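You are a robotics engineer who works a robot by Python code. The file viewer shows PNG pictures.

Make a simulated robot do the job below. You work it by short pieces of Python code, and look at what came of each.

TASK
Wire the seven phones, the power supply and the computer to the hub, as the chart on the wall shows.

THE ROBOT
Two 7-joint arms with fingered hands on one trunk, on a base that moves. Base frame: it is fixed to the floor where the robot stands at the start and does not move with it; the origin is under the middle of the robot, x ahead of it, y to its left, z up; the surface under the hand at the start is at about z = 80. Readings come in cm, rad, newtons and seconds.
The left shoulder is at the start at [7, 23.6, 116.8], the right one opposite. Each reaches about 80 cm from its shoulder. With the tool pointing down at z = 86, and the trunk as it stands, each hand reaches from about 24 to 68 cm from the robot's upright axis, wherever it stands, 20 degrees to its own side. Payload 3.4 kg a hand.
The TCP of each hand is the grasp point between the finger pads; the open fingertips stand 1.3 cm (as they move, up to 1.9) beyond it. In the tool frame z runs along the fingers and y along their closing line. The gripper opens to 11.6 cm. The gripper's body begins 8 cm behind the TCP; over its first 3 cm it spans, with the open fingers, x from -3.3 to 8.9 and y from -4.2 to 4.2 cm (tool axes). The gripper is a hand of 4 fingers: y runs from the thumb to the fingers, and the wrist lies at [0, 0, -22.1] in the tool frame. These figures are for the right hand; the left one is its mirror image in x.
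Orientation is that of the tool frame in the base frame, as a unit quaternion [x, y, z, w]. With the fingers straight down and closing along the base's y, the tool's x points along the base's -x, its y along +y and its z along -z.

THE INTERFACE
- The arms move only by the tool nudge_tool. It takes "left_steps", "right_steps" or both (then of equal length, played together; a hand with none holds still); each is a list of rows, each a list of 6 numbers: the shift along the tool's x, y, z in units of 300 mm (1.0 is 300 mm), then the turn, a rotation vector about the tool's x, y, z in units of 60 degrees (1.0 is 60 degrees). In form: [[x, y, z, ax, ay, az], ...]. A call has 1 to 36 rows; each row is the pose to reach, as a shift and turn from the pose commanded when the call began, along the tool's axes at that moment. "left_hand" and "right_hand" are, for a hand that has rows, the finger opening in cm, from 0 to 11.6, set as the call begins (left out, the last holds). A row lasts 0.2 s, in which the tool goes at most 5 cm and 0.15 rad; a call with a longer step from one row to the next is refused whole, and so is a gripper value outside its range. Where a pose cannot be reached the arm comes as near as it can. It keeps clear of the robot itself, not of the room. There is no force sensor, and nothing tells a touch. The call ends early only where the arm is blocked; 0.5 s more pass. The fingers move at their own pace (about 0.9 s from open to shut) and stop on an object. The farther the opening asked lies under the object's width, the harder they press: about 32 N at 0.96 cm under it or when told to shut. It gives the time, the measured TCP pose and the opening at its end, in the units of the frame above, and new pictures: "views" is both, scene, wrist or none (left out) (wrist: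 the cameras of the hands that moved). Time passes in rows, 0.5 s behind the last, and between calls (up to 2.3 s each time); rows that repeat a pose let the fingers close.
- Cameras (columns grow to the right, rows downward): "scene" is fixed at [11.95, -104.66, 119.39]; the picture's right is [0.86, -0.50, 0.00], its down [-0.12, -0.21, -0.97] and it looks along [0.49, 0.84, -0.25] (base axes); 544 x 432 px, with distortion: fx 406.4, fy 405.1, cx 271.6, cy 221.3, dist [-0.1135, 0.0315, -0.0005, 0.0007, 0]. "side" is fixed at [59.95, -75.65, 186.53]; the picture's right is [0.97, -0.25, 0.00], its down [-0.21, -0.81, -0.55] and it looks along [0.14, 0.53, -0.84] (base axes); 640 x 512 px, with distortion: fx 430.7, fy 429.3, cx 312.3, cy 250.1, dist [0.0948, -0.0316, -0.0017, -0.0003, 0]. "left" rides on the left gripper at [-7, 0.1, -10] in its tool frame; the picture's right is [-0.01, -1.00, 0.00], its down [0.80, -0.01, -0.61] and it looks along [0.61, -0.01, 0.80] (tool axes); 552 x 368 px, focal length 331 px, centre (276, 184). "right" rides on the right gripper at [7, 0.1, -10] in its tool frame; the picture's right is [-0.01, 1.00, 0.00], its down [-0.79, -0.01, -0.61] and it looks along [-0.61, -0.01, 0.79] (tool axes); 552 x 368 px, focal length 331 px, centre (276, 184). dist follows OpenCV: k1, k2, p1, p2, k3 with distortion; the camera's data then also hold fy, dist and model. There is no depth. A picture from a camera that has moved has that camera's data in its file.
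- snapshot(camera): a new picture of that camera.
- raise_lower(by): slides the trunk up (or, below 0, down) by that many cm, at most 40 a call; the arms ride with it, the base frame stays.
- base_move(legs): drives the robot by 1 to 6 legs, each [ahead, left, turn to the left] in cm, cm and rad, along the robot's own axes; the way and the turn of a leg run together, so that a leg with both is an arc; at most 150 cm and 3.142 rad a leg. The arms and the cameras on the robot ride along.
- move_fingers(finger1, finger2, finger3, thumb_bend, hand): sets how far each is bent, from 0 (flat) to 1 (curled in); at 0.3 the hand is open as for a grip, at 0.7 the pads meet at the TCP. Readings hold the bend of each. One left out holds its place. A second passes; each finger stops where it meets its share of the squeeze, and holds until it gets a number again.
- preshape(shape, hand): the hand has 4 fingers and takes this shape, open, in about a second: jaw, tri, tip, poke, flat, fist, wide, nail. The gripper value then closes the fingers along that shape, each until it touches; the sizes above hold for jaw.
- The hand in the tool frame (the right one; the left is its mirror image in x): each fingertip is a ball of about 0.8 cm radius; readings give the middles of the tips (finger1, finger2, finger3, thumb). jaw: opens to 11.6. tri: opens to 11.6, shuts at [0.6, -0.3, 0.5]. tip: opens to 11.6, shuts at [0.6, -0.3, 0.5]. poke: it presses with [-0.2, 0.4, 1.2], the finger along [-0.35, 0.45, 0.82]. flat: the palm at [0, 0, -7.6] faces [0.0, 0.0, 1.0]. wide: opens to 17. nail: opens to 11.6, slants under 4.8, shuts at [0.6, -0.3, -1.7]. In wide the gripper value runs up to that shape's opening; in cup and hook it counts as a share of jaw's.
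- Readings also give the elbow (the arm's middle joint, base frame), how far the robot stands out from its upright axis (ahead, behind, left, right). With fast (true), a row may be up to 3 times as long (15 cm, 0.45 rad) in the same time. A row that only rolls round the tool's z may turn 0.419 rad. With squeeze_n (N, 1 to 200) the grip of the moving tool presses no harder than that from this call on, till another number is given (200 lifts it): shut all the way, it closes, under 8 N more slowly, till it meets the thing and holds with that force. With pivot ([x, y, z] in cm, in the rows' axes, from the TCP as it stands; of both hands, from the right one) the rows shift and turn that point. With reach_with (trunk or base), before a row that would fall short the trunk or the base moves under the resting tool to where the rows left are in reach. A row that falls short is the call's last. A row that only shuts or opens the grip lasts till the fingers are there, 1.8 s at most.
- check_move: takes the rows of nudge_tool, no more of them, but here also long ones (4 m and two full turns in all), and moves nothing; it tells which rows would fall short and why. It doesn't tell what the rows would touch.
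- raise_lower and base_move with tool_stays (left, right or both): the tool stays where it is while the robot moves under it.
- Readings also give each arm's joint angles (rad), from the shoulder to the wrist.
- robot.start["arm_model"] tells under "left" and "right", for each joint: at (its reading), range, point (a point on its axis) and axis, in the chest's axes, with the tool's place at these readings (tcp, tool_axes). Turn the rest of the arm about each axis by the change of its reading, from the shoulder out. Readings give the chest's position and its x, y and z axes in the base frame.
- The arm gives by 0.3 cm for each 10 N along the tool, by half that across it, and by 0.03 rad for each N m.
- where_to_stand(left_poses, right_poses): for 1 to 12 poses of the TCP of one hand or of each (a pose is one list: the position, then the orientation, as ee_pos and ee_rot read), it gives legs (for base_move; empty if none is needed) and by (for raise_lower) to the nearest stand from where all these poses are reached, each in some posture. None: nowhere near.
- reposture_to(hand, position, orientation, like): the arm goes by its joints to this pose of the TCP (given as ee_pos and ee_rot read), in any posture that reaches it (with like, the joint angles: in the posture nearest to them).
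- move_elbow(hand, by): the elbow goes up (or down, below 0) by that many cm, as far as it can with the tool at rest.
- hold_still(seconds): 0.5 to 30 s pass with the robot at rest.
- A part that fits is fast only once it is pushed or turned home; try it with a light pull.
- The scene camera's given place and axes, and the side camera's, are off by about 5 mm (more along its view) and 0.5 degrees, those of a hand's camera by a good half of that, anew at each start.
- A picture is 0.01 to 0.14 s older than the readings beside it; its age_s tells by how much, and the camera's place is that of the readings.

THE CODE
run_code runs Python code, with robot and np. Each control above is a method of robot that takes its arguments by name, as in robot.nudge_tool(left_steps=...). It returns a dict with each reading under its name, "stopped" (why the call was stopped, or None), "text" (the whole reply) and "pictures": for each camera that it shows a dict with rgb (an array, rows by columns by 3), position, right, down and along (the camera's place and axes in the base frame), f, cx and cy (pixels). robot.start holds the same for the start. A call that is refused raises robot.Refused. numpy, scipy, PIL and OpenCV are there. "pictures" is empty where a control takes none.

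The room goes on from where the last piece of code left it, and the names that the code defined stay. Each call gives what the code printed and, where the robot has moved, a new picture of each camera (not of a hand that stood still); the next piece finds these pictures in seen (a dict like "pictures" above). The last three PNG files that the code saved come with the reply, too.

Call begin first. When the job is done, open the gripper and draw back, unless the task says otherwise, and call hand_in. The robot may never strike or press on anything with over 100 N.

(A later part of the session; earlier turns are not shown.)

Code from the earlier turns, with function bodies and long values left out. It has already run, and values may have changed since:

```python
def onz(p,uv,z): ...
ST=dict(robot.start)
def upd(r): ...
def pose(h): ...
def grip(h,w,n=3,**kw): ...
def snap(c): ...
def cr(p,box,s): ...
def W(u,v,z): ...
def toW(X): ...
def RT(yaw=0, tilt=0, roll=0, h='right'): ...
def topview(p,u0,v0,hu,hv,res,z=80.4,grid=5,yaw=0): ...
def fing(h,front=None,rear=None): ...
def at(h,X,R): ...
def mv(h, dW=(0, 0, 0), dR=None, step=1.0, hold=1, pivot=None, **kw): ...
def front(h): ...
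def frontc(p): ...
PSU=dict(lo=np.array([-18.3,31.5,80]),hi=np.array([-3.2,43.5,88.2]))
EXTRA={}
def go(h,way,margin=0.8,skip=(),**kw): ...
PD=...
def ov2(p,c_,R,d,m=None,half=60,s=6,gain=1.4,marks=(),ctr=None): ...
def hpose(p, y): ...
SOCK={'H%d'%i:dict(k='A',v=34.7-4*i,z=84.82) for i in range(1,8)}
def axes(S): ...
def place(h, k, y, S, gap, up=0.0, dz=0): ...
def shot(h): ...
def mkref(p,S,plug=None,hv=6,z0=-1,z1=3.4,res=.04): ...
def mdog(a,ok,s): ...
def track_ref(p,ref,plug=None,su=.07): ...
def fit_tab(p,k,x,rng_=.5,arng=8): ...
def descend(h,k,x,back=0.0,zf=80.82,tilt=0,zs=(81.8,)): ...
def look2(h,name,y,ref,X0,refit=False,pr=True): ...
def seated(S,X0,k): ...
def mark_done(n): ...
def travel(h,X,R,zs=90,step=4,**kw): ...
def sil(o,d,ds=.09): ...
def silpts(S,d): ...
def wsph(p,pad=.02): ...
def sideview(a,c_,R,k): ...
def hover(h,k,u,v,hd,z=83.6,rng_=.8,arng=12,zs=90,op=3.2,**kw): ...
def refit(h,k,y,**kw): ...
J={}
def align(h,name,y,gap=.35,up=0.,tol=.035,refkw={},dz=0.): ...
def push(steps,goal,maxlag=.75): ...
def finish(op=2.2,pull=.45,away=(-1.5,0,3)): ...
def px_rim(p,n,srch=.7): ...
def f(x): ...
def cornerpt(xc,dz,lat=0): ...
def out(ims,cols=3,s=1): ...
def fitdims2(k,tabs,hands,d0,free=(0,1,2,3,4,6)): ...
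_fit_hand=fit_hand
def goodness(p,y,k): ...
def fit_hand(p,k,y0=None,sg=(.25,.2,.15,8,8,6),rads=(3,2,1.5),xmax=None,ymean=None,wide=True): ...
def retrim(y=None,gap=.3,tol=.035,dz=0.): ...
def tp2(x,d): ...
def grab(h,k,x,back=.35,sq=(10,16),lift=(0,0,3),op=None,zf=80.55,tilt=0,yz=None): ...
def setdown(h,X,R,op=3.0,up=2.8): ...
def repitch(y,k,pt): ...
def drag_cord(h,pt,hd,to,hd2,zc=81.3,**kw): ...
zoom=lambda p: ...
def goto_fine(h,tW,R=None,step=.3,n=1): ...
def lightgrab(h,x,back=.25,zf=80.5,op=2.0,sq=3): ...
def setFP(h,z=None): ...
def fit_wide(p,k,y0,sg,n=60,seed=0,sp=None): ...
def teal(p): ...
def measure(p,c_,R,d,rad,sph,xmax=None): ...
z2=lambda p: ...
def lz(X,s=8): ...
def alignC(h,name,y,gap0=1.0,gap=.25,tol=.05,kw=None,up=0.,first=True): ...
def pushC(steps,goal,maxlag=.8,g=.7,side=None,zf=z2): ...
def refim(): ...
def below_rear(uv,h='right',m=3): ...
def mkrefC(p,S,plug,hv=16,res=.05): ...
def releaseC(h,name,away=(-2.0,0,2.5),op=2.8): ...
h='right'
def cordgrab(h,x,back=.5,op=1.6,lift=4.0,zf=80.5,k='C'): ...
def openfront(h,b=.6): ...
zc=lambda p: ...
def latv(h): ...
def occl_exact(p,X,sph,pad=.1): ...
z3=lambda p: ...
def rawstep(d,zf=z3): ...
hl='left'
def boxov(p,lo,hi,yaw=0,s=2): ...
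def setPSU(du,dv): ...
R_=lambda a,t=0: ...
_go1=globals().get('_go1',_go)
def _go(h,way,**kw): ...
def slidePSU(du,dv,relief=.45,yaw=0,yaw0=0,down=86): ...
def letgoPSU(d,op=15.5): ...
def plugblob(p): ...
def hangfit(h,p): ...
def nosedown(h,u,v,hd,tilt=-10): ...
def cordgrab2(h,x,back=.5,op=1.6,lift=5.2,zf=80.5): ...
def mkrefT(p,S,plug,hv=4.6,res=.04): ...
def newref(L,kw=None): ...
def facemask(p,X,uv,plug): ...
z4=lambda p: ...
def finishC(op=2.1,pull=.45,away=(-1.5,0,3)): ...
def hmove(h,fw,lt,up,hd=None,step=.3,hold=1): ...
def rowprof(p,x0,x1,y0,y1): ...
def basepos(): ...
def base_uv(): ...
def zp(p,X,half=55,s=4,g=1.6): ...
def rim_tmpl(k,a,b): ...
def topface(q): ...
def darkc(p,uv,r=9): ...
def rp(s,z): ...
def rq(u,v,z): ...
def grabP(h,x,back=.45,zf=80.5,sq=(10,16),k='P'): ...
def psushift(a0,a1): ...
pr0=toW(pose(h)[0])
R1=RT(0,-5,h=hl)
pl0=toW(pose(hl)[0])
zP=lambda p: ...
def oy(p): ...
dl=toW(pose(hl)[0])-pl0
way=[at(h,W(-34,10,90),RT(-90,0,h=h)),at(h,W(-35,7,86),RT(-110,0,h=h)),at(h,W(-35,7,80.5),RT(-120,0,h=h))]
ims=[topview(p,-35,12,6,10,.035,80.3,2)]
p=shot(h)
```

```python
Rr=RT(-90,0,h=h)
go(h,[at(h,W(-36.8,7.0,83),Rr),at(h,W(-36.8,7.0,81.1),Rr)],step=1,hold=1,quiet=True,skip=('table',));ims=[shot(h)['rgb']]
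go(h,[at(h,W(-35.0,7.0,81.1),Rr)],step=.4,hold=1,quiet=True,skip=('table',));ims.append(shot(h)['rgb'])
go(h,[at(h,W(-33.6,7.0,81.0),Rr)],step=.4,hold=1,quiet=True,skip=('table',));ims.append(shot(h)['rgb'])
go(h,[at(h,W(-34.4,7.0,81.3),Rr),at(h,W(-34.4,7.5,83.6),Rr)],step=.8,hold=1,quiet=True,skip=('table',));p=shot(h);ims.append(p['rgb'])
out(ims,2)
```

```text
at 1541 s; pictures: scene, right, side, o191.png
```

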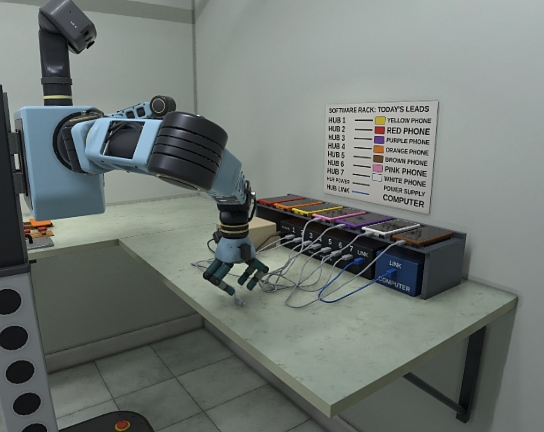

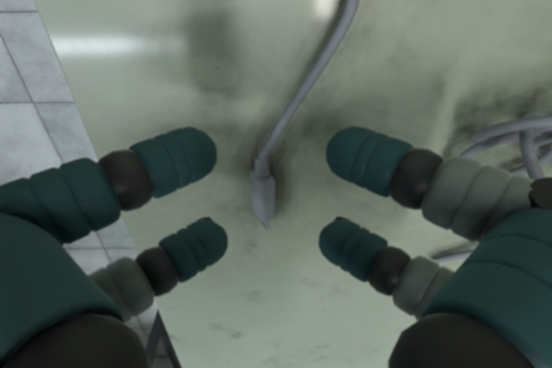

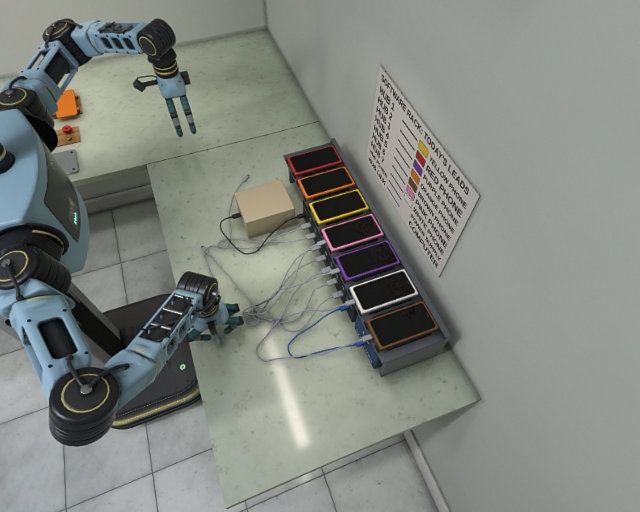

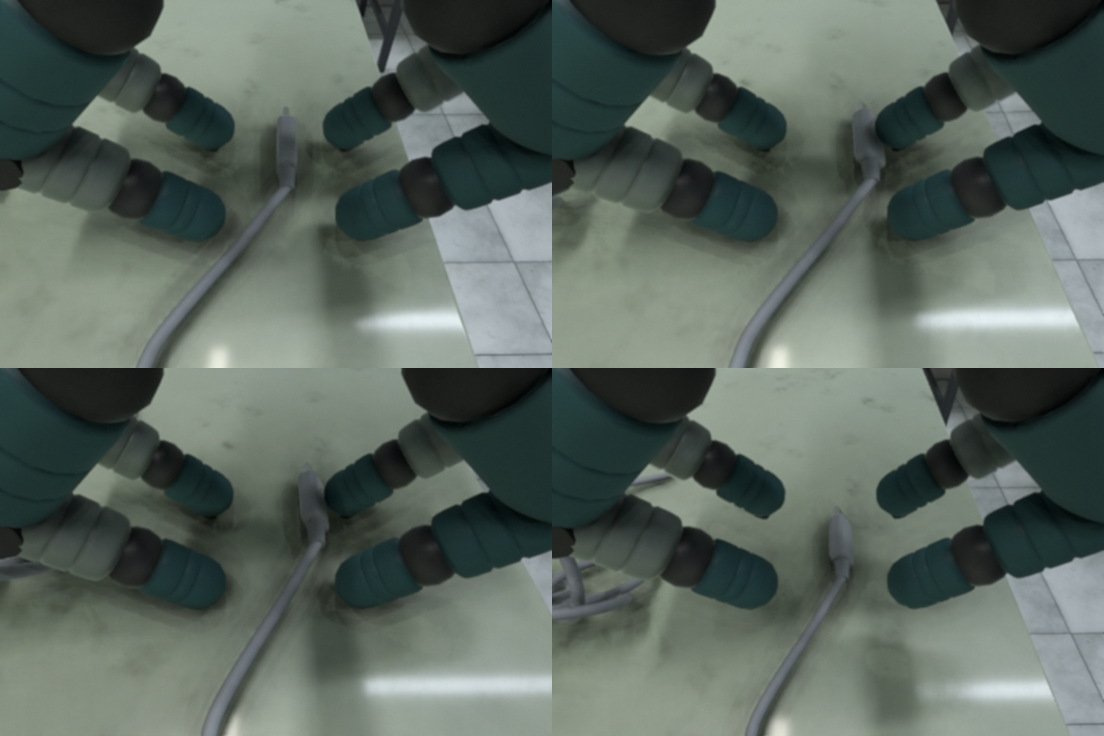

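```python
tv=topview(p,-35,8,3,4,.015,80.8,1);print(onz(p,np.array([288.,168]),80.8) if False else toW(onz(p,np.array([288.,168]),80.8)),ST[h+'_fingertips'])
X=toW(onz(p,np.array([288.,168]),80.9));u0=X[0]+2.4-.5
go(h,[at(h,W(u0,6.7,82.6),Rr),at(h,W(u0,6.7,82.0),Rr)],step=.6,hold=1,quiet=True,skip=('table',));ims=[shot(h)['rgb']]
go(h,[at(h,W(u0+.4,6.7,81.6),Rr),at(h,W(u0+.9,6.7,81.4),Rr)],step=.2,hold=3,quiet=True,skip=('table',));ims.append(shot(h)['rgb'])
go(h,[at(h,W(u0+.9,6.7,83),Rr),at(h,W(-34.2,7.5,83.6),Rr)],step=.8,hold=1,quiet=True,skip=('table',));p=shot(h);ims.append(p['rgb'])
out(ims+[tv],2)
```

```text
[-34.767   6.938  80.8  ] [[1.88, 2.36, -1.79], [-1.9, 2.38, -1.78], [-1.86, -2.38, -1.72], [1.98, -2.4, -1.73]]
at 1546 s; pictures: scene, right, side, o192.png
```

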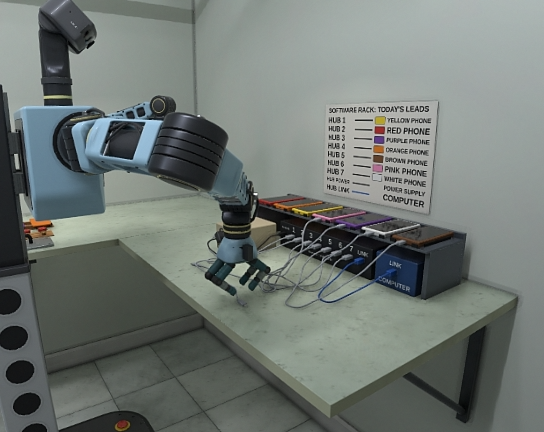

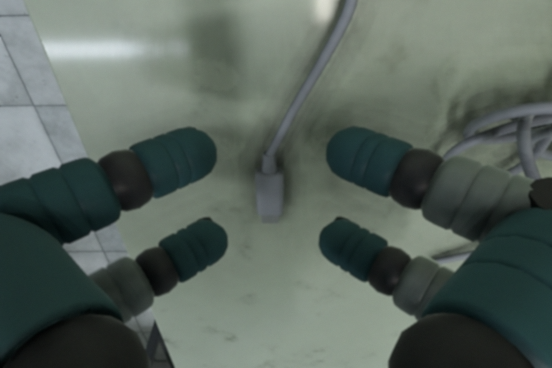

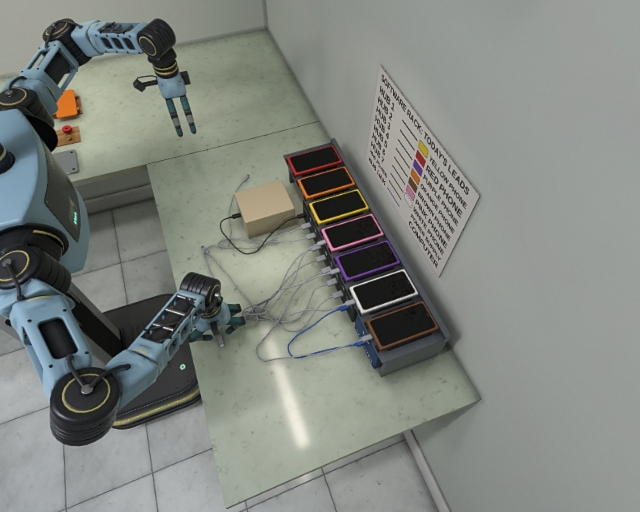

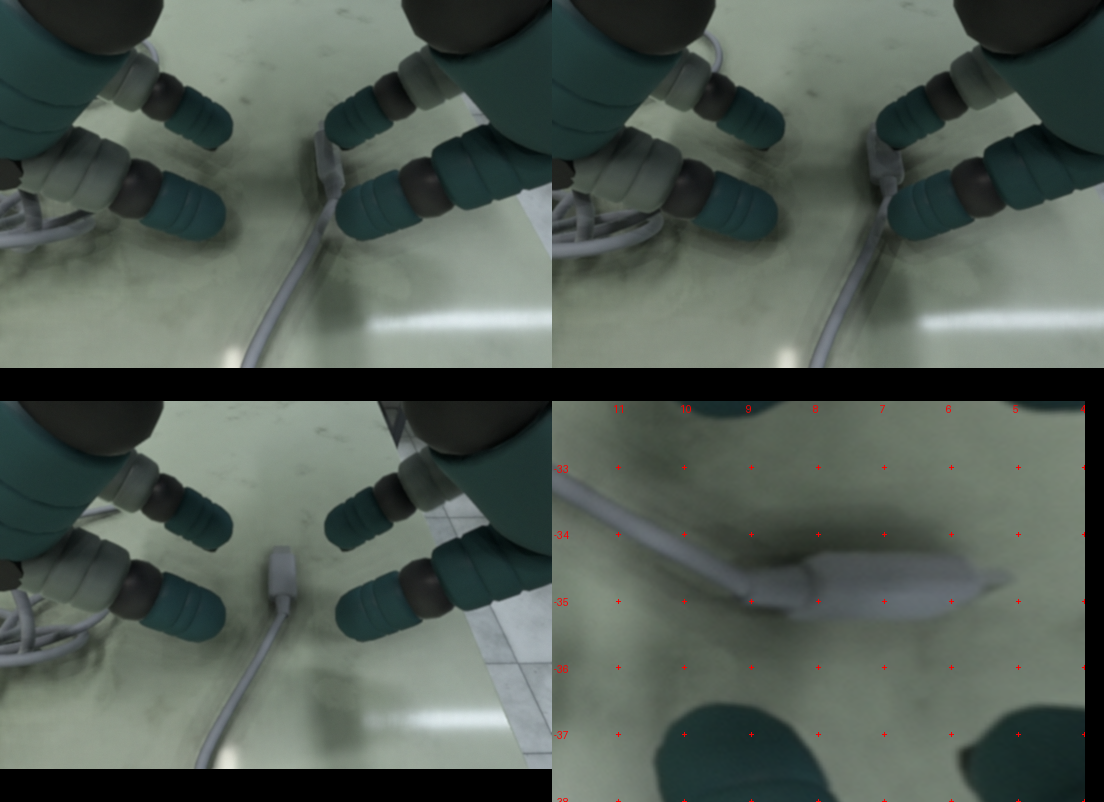

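```python
x,m,s_=fit_tab(p,'C',(-34.45,6.6,-90),.6,10);print(x,s_)
out([ov2(p,*tp2(x,PD['C']),PD['C'],m,45,6),topview(p,-34,9,3,5,.015,80.3,1)],2)
```

```text
[-34.173   7.519 -90.829] 0.47268006577557936
at 1546 s; pictures: o193.png
```

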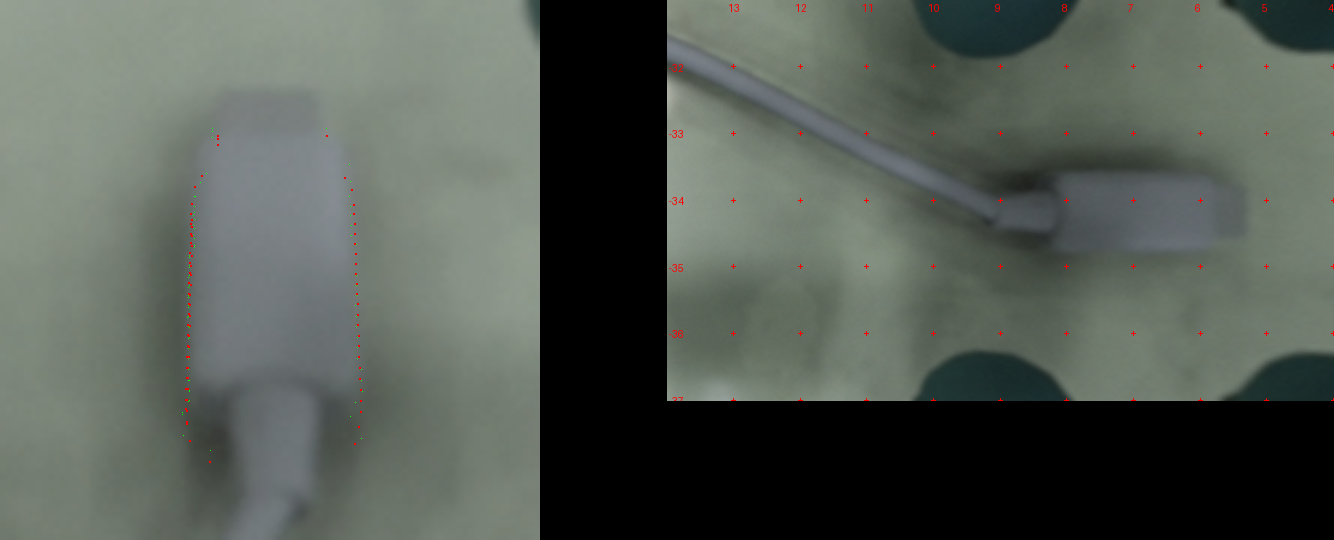

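```python
x=np.array([-34.2,7.12,-102])
ims=cordgrab2(h,x,back=.5,op=1.9,lift=5.2,zf=80.5)
out(ims,3)
```

```text
[[1.85, 0.69, -1.74], [-1.86, 1.14, -1.86], [-1.95, -1.04, -1.96], [1.93, -0.47, -1.85]]
[[1.9, 0.71, -1.68], [-1.93, 1.03, -1.84], [-1.86, -0.87, -1.9], [1.9, -0.46, -1.73]]
at 1554 s; pictures: scene, right, side, o194.png
```

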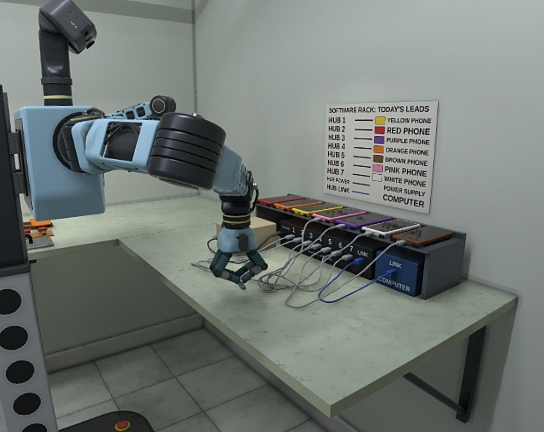

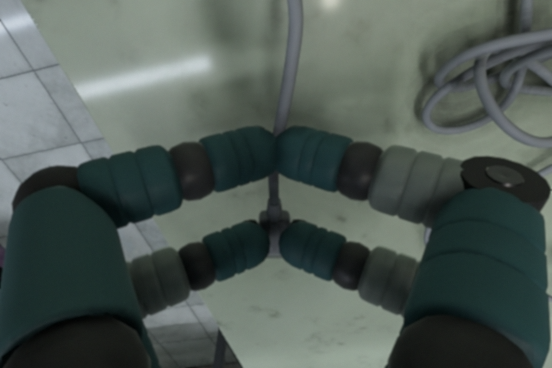

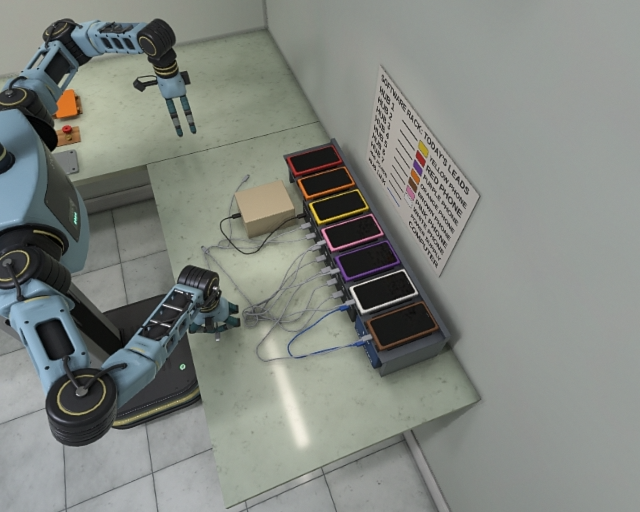

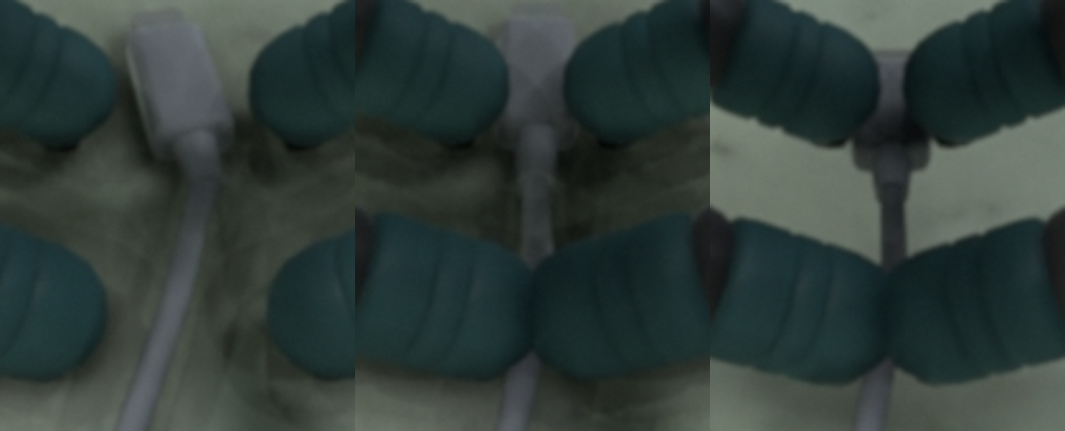

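```python
mv(h,(0,0,1),step=.8,hold=0)
openfront(h);p=shot(h);print(hangfit(h,p),front(h))
b=snap('scene')
out([zc(p),p['rgb'],cr(b,(205,255,275,315),6)],3)
```

```text
[[1.9, 0.71, -1.68], [-1.92, 2.22, 0.5], [-1.86, -2.17, 0.53], [1.9, -0.46, -1.73]]
 blob {'top': 154.0, 'bot': 180.0, 'cx': 289.4, 'cy': 166.8, 'wmax': 30.0} lat -0.50 up -0.24
(np.float64(-0.5029673132607533), np.float64(-0.24070394106592602)) [-34.226   7.644  84.806]
at 1560 s; pictures: scene, right, side, o195.png
```

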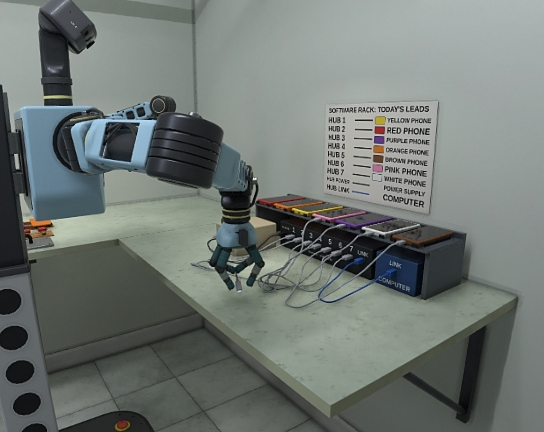

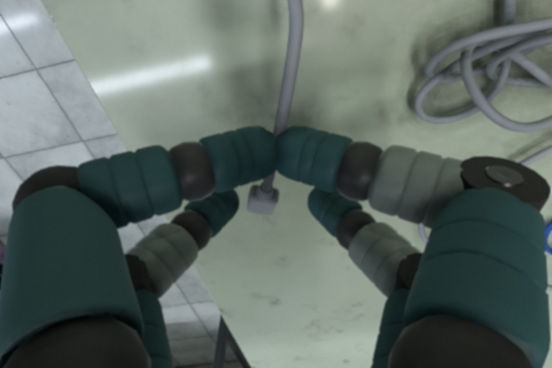

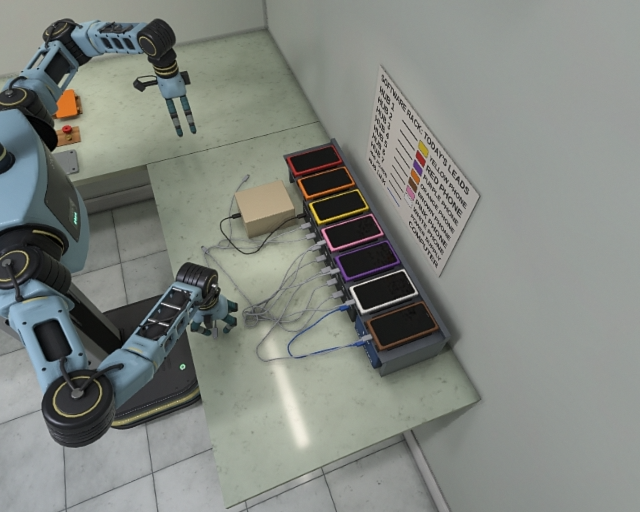

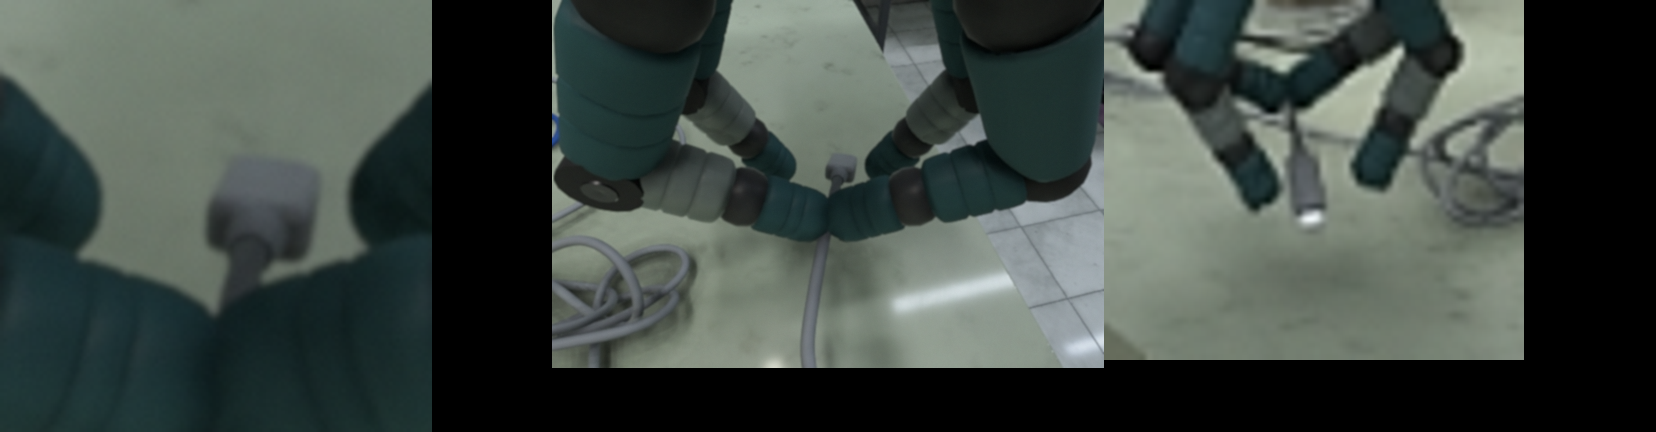

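```python
ims,r=nosedown(h,-34.0,7.0,-102,tilt=-18)
print(front(h),frontc(shot(h)))
out(ims,3)
```

```text
blob {'top': 148.0, 'bot': 177.0, 'cx': 287.2, 'cy': 162.6, 'wmax': 30.0} lat -0.41 up -0.06
 blob {'top': 147.0, 'bot': 177.0, 'cx': 286.6, 'cy': 162.2, 'wmax': 31.0} lat -0.38 up -0.04
 blob {'top': 136.0, 'bot': 171.0, 'cx': 286.4, 'cy': 153.5, 'wmax': 30.0} lat -0.37 up 0.33
[-33.885   7.589  81.305] [-33.784   7.734  81.37 ]
at 1565 s; pictures: scene, right, side, o196.png
```

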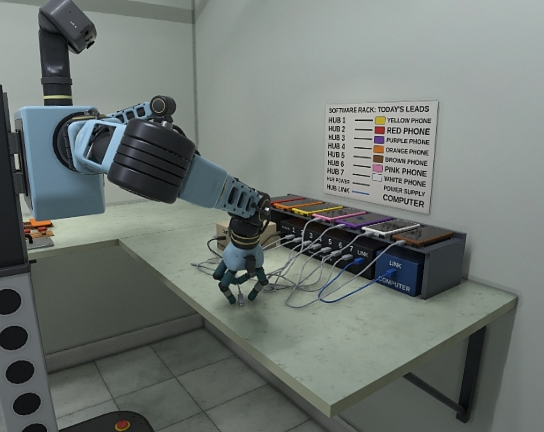

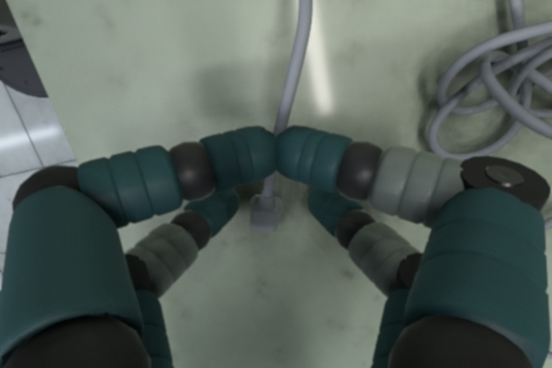

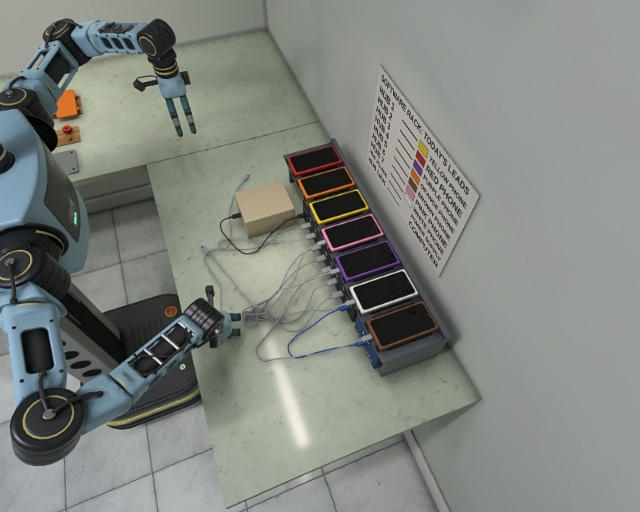

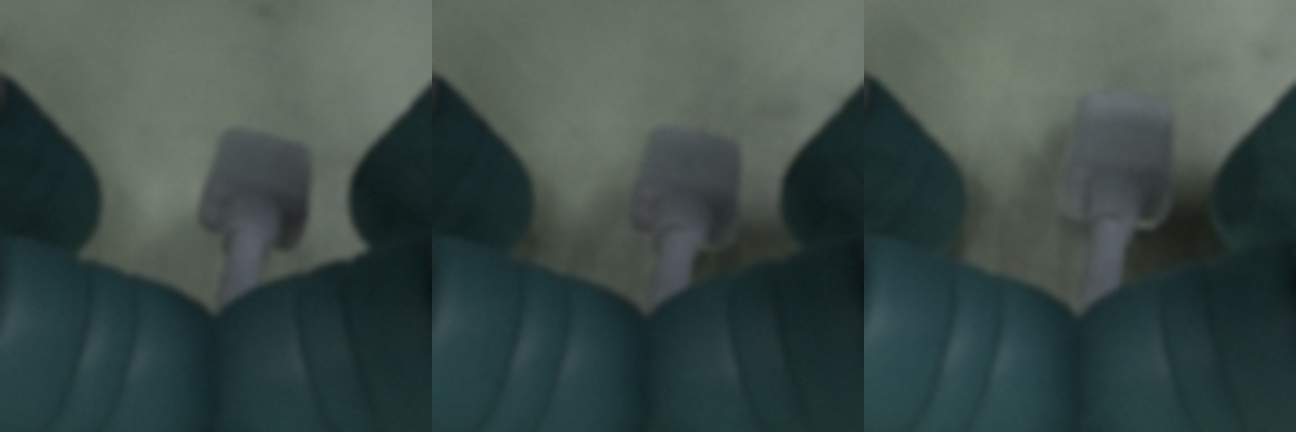

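```python
mv(h,(0,0,.22),step=.3,hold=1);p=shot(h);ims=[zc(p)];hangfit(h,p)
fing(h,front=.85);print(ST[h+'_fingertips']);ims.append(zc(shot(h)))
mv(h,(0,0,3.5),step=.8,hold=1);setFP(h);p=shot(h);print(ST[h+'_fingertips'])
(y,m,sd,rms),c=fit_wide(p,'C',[0.2,0,0,0,23,0],(.2,.12,.1,6,5,4),n=20)
print(y.round(2),rms,[ (round(g,2),q.round(2)) for g,q in c[:3]])
out(ims+[zc(p),ov2(p,*hpose(p,y),PD['C'],m,36,6)],4)
```

```text
blob {'top': 141.0, 'bot': 173.0, 'cx': 285.7, 'cy': 157.3, 'wmax': 30.0} lat -0.35 up 0.17
[[1.9, 0.71, -1.68], [-1.87, 1.17, 0.2], [-1.91, -1.18, 0.19], [1.9, -0.46, -1.73]]
[[1.9, 0.71, -1.68], [-1.87, 1.17, 0.2], [-1.91, -1.18, 0.19], [1.9, -0.46, -1.73]]
[ 0.34  0.   -0.    0.23 24.58 -0.73] 0.5897552831161312 [(np.float64(39.74), array([ 0.33, -0.02,  0.01,  0.86, 24.43,  1.16])), (np.float64(39.46), array([ 0.32, -0.01,  0.03, -0.1 , 24.57,  1.41])), (np.float64(34.87), array([ 0.11, -0.03, -0.03, -0.36, 25.36,  0.02]))]
at 1568 s; pictures: scene, right, side, o197.png
```

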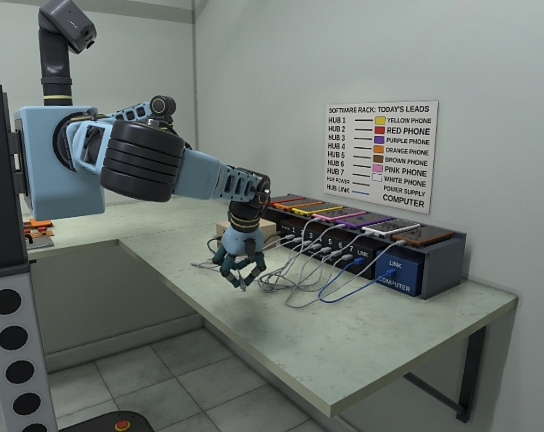

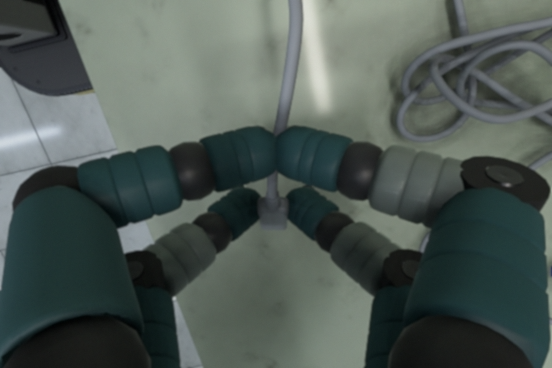

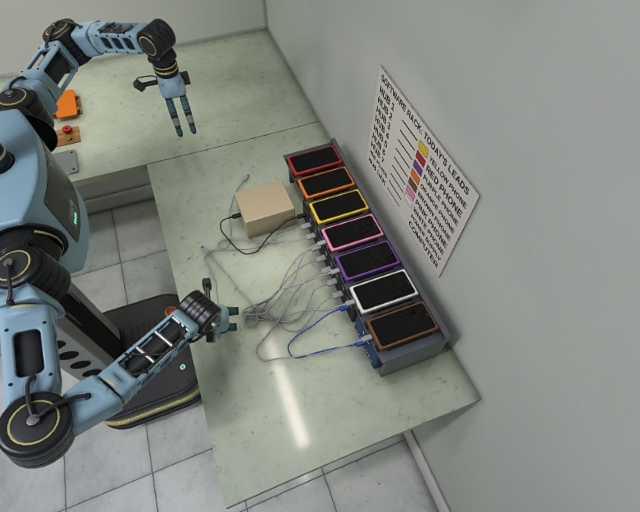

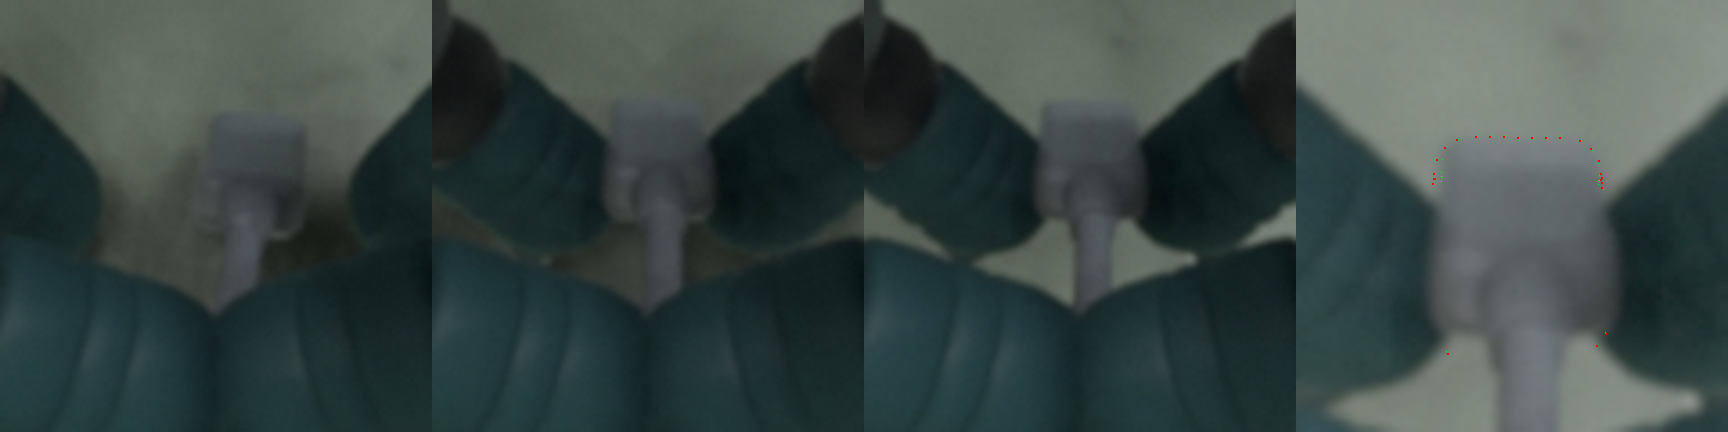

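```python
S=SOCK['yellow'];J['modeC']=True
y=np.array([.7,0,-.35,0,31,0.])
go(h,[at(h,W(-30,9,90),RT(-70,0,h=h)),at(h,W(-24,14,94),RT(-30,15,h=h))],step=2,hold=0,quiet=True)
r=upd(robot.base_move(legs=[[5,3,0]]));print(toW(np.array(ST['chest position'])),front(h))
go(h,[at(h,W(-15,24,94),RT(-10,25,h=h)),place(h,'C',y,S,8,0)],step=2,hold=1,quiet=True)
p=shot(h);print(ST[h+'_fingertips'])
(y2,m,sd,rms),c=fit_wide(p,'C',y,(.3,.12,.25,6,5,4),n=30)
print(y2.round(2),rms,sd.round(2),[ (round(g,2),q.round(2)) for g,q in c[:4]])
out([p['rgb'],ov2(p,*hpose(p,y2),PD['C'],m,30,8),z3(p)],3)
```

```text
[-62.493  41.951 114.95 ] [-18.793  17.116  94.387]
[[1.9, 0.71, -1.68], [-1.87, 1.17, 0.2], [-1.91, -1.18, 0.19], [1.9, -0.46, -1.73]]
[ 0.56 -0.03 -0.14  1.07 23.84  0.89] 0.22092799981029473 [0.13 0.03 0.15 2.54 1.35 2.2 ] [(np.float64(57.13), array([ 0.59, -0.03, -0.17,  1.26, 24.04,  0.93])), (np.float64(55.97), array([ 0.79, -0.02, -0.  ,  0.16, 40.29, -1.06])), (np.float64(54.2), array([ 0.62, -0.02, -0.2 ,  0.64, 24.15,  0.38])), (np.float64(53.7), array([ 0.63, -0.03, -0.22,  0.36, 24.14,  0.06]))]
at 1575 s; pictures: scene, right, left, side, o198.png
```

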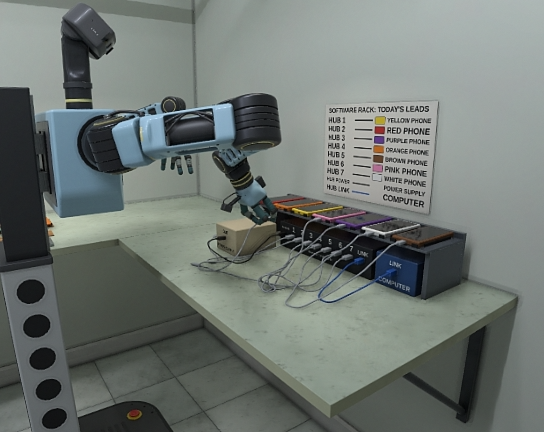

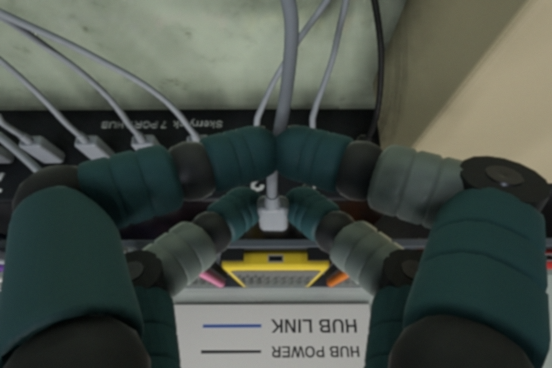

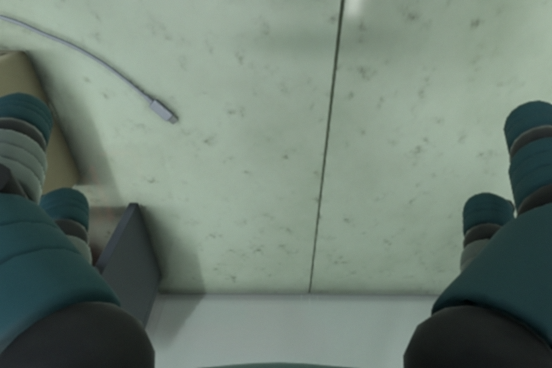

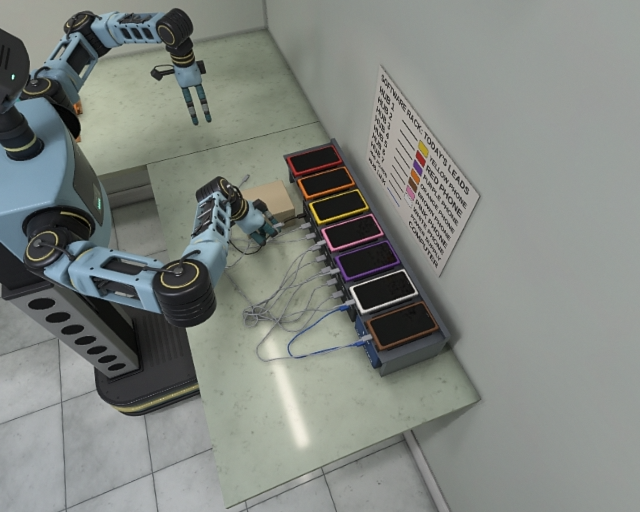

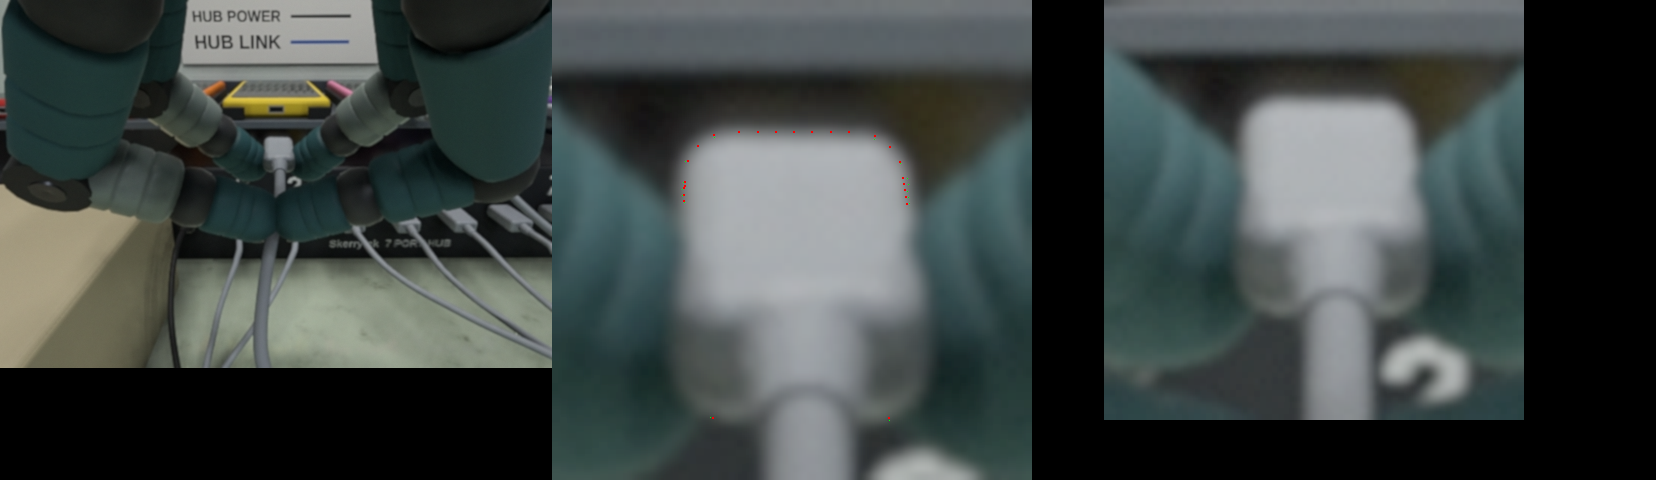

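```python
y=y2.copy()
go(h,place(h,'C',y,S,1.5,0),step=1.5,hold=2,margin=.2,quiet=True,skip=tuple(['phones']+[e for e in EXTRA if e.startswith('plug')]))
p=shot(h);r=_fit_hand(p,'C',y,(.1,.1,.08,4,3,3),(2,1.5),None,y);print(r[0].round(2),round(r[3],2))
ims=[ov2(p,*hpose(p,r[0]),PD['C'],r[1],30,7),z3(p)]
out(ims,3)
```

```text
[ 0.54 -0.03 -0.12  1.18 24.42  0.69] 0.26
at 1577 s; pictures: scene, right, side, o199.png
```

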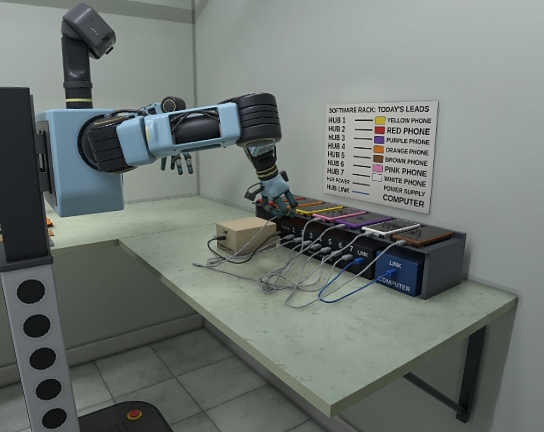

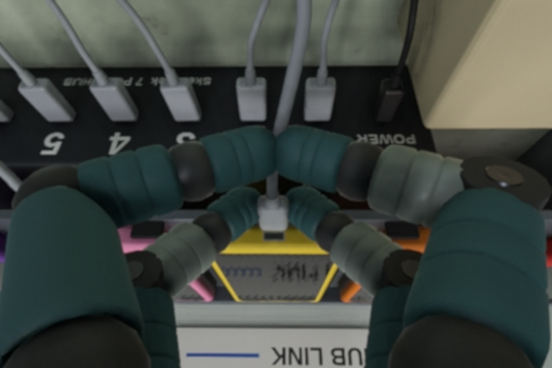

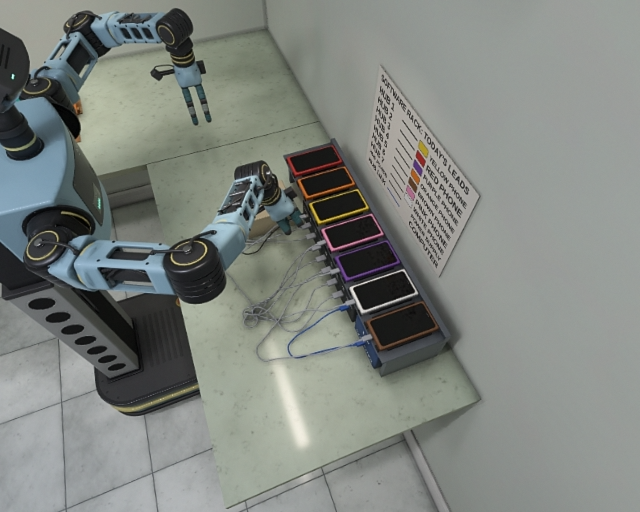

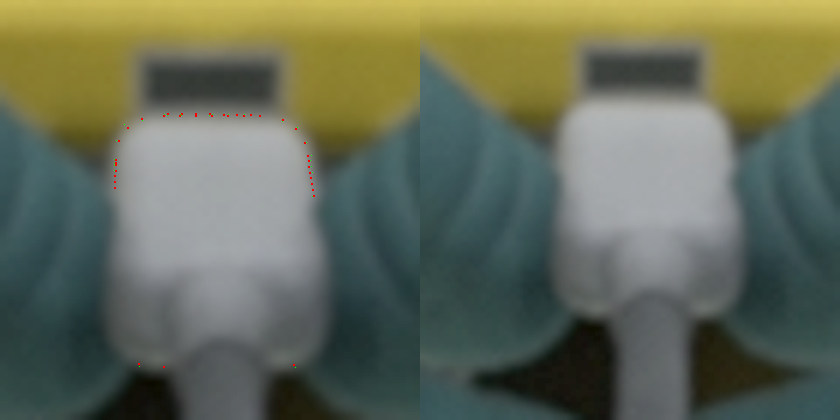

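```python
y=r[0].copy()
ims=alignC(h,'yellow',y,first=False,gap0=1.5)
out(ims+[z3(J['L']['p'])],3)
```

```text
yellow tip-socket [-1.357  0.031  0.226] ang [ 0.2  0.7 -0.1] rim [0.9  0.49] [ 0.035 -0.055] y [ 0.54 -0.03 -0.12  1.18 24.42  0.69]
yellow tip-socket [-1.527 -0.109  0.016] ang [ 0.2 -0.3  0.1] rim [0.88 0.79] [-0.059  0.045] y [ 0.54 -0.03 -0.12  1.18 24.42  0.69]
yellow off [-0.37 -0.13 -0.  ] ang [ 0.2 -0.2 -0. ] trk 0.96 [ 0.14 -0.09  0.01] y 
yellow off [-0.2   0.02 -0.09] ang [ 0.1 -0.1 -0.1] trk 0.95 [ 0.09 -0.05  0.  ] y 
yellow off [-0.23  0.05  0.05] ang [ 0.3 -0.2 -0.1] trk 0.96 [ 0.   -0.15 -0.03] y 
yellow off [-0.22  0.03  0.07] ang [ 0.3 -0.2 -0.1] trk 0.96 [ 0.   -0.15 -0.03] y 
yellow off [-0.27 -0.02 -0.12] ang [ 0.2 -0.2 -0.1] trk 0.97 [ 0.06 -0.11  0.02] y
at 1582 s; pictures: scene, right, side, o200.png
```

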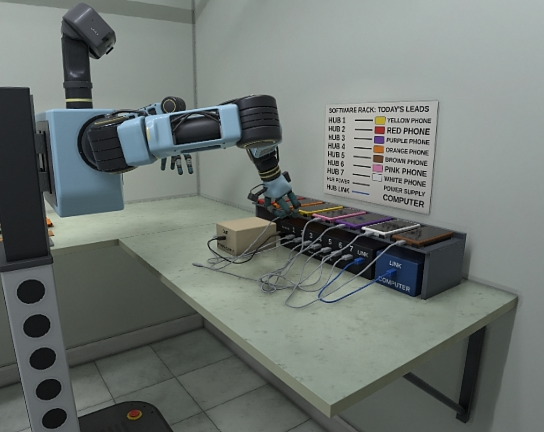

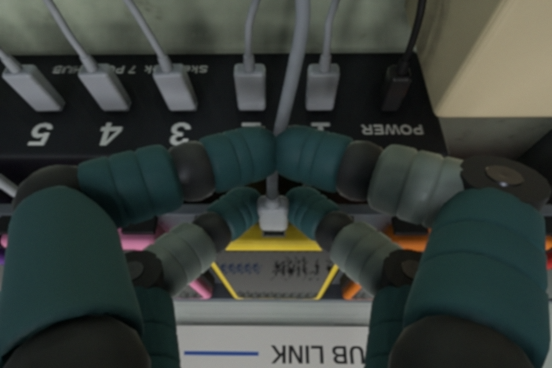

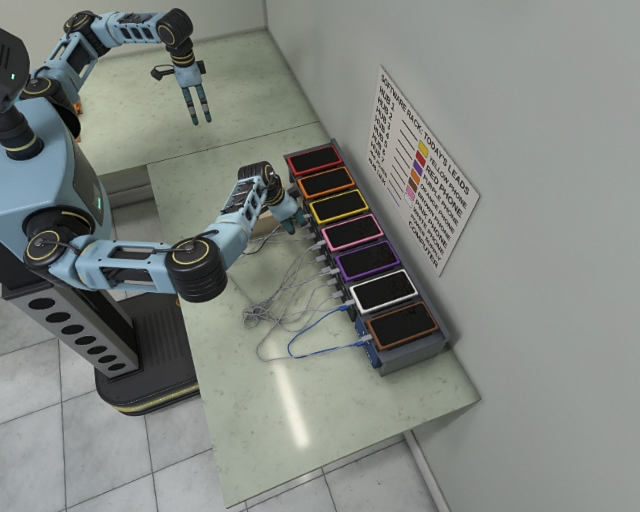

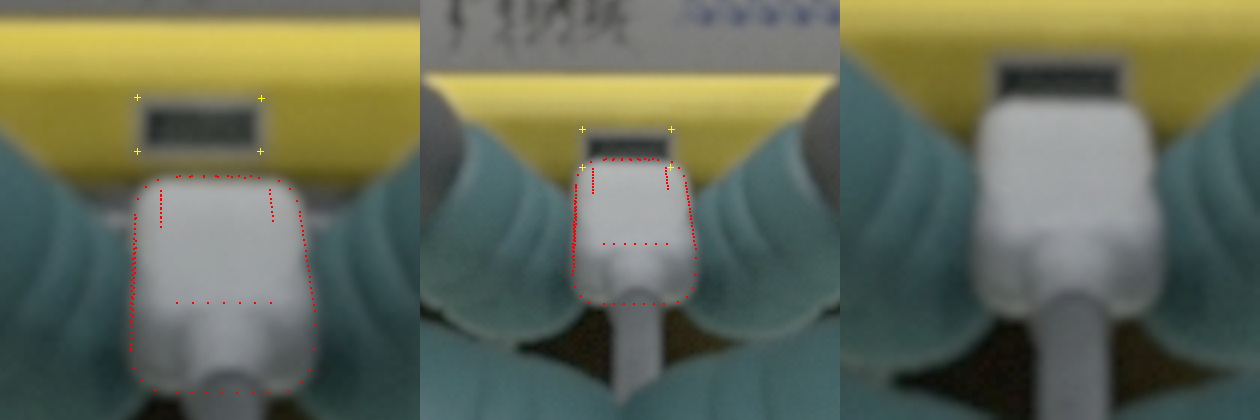

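```python
ims=pushC([.12,.2,.2,.2,.2,.15,.15],goal=.66,maxlag=.55,zf=z3,g=.5)
out(ims,4)
```

```text
yellow off [-0.08  0.1   0.01] ang [ 0.1 -0.2 -0.1] trk 0.95 [ 0.04 -0.04 -0.03] y 
yellow off [ 0.08  0.02 -0.03] ang [ 0.2 -0.1 -0.2] trk 0.96 [ 0.09 -0.07  0.01] y 
yellow off [ 0.13 -0.03  0.03] ang [ 0.3 -0.2 -0.1] trk 0.95 [0.18 0.   0.01] y 
yellow off [ 0.34 -0.03  0.02] ang [ 0.2 -0.2 -0.2] trk 0.95 [-0.08 -0.02 -0.  ] y 
yellow off [ 0.44 -0.03 -0.  ] ang [ 0.1 -0.2  0. ] trk 0.95 [ 0.06  0.   -0.06] y 
yellow off [ 0.55  0.01 -0.01] ang [ 0.1 -0.3 -0.1] trk 0.95 [ 0.11 -0.08 -0.07] y 
yellow off [0.68 0.03 0.03] ang [ 0.2 -0.2 -0.1] trk 0.95 [ 0.11 -0.14 -0.04] y 
 lag 0.26 [[1.9, 0.71, -1.68], [-1.87, 1.17, 0.2], [-1.91, -1.18, 0.19], [1.9, -0.46, -1.73]]
at 1587 s; pictures: scene, right, side, o201.png
```

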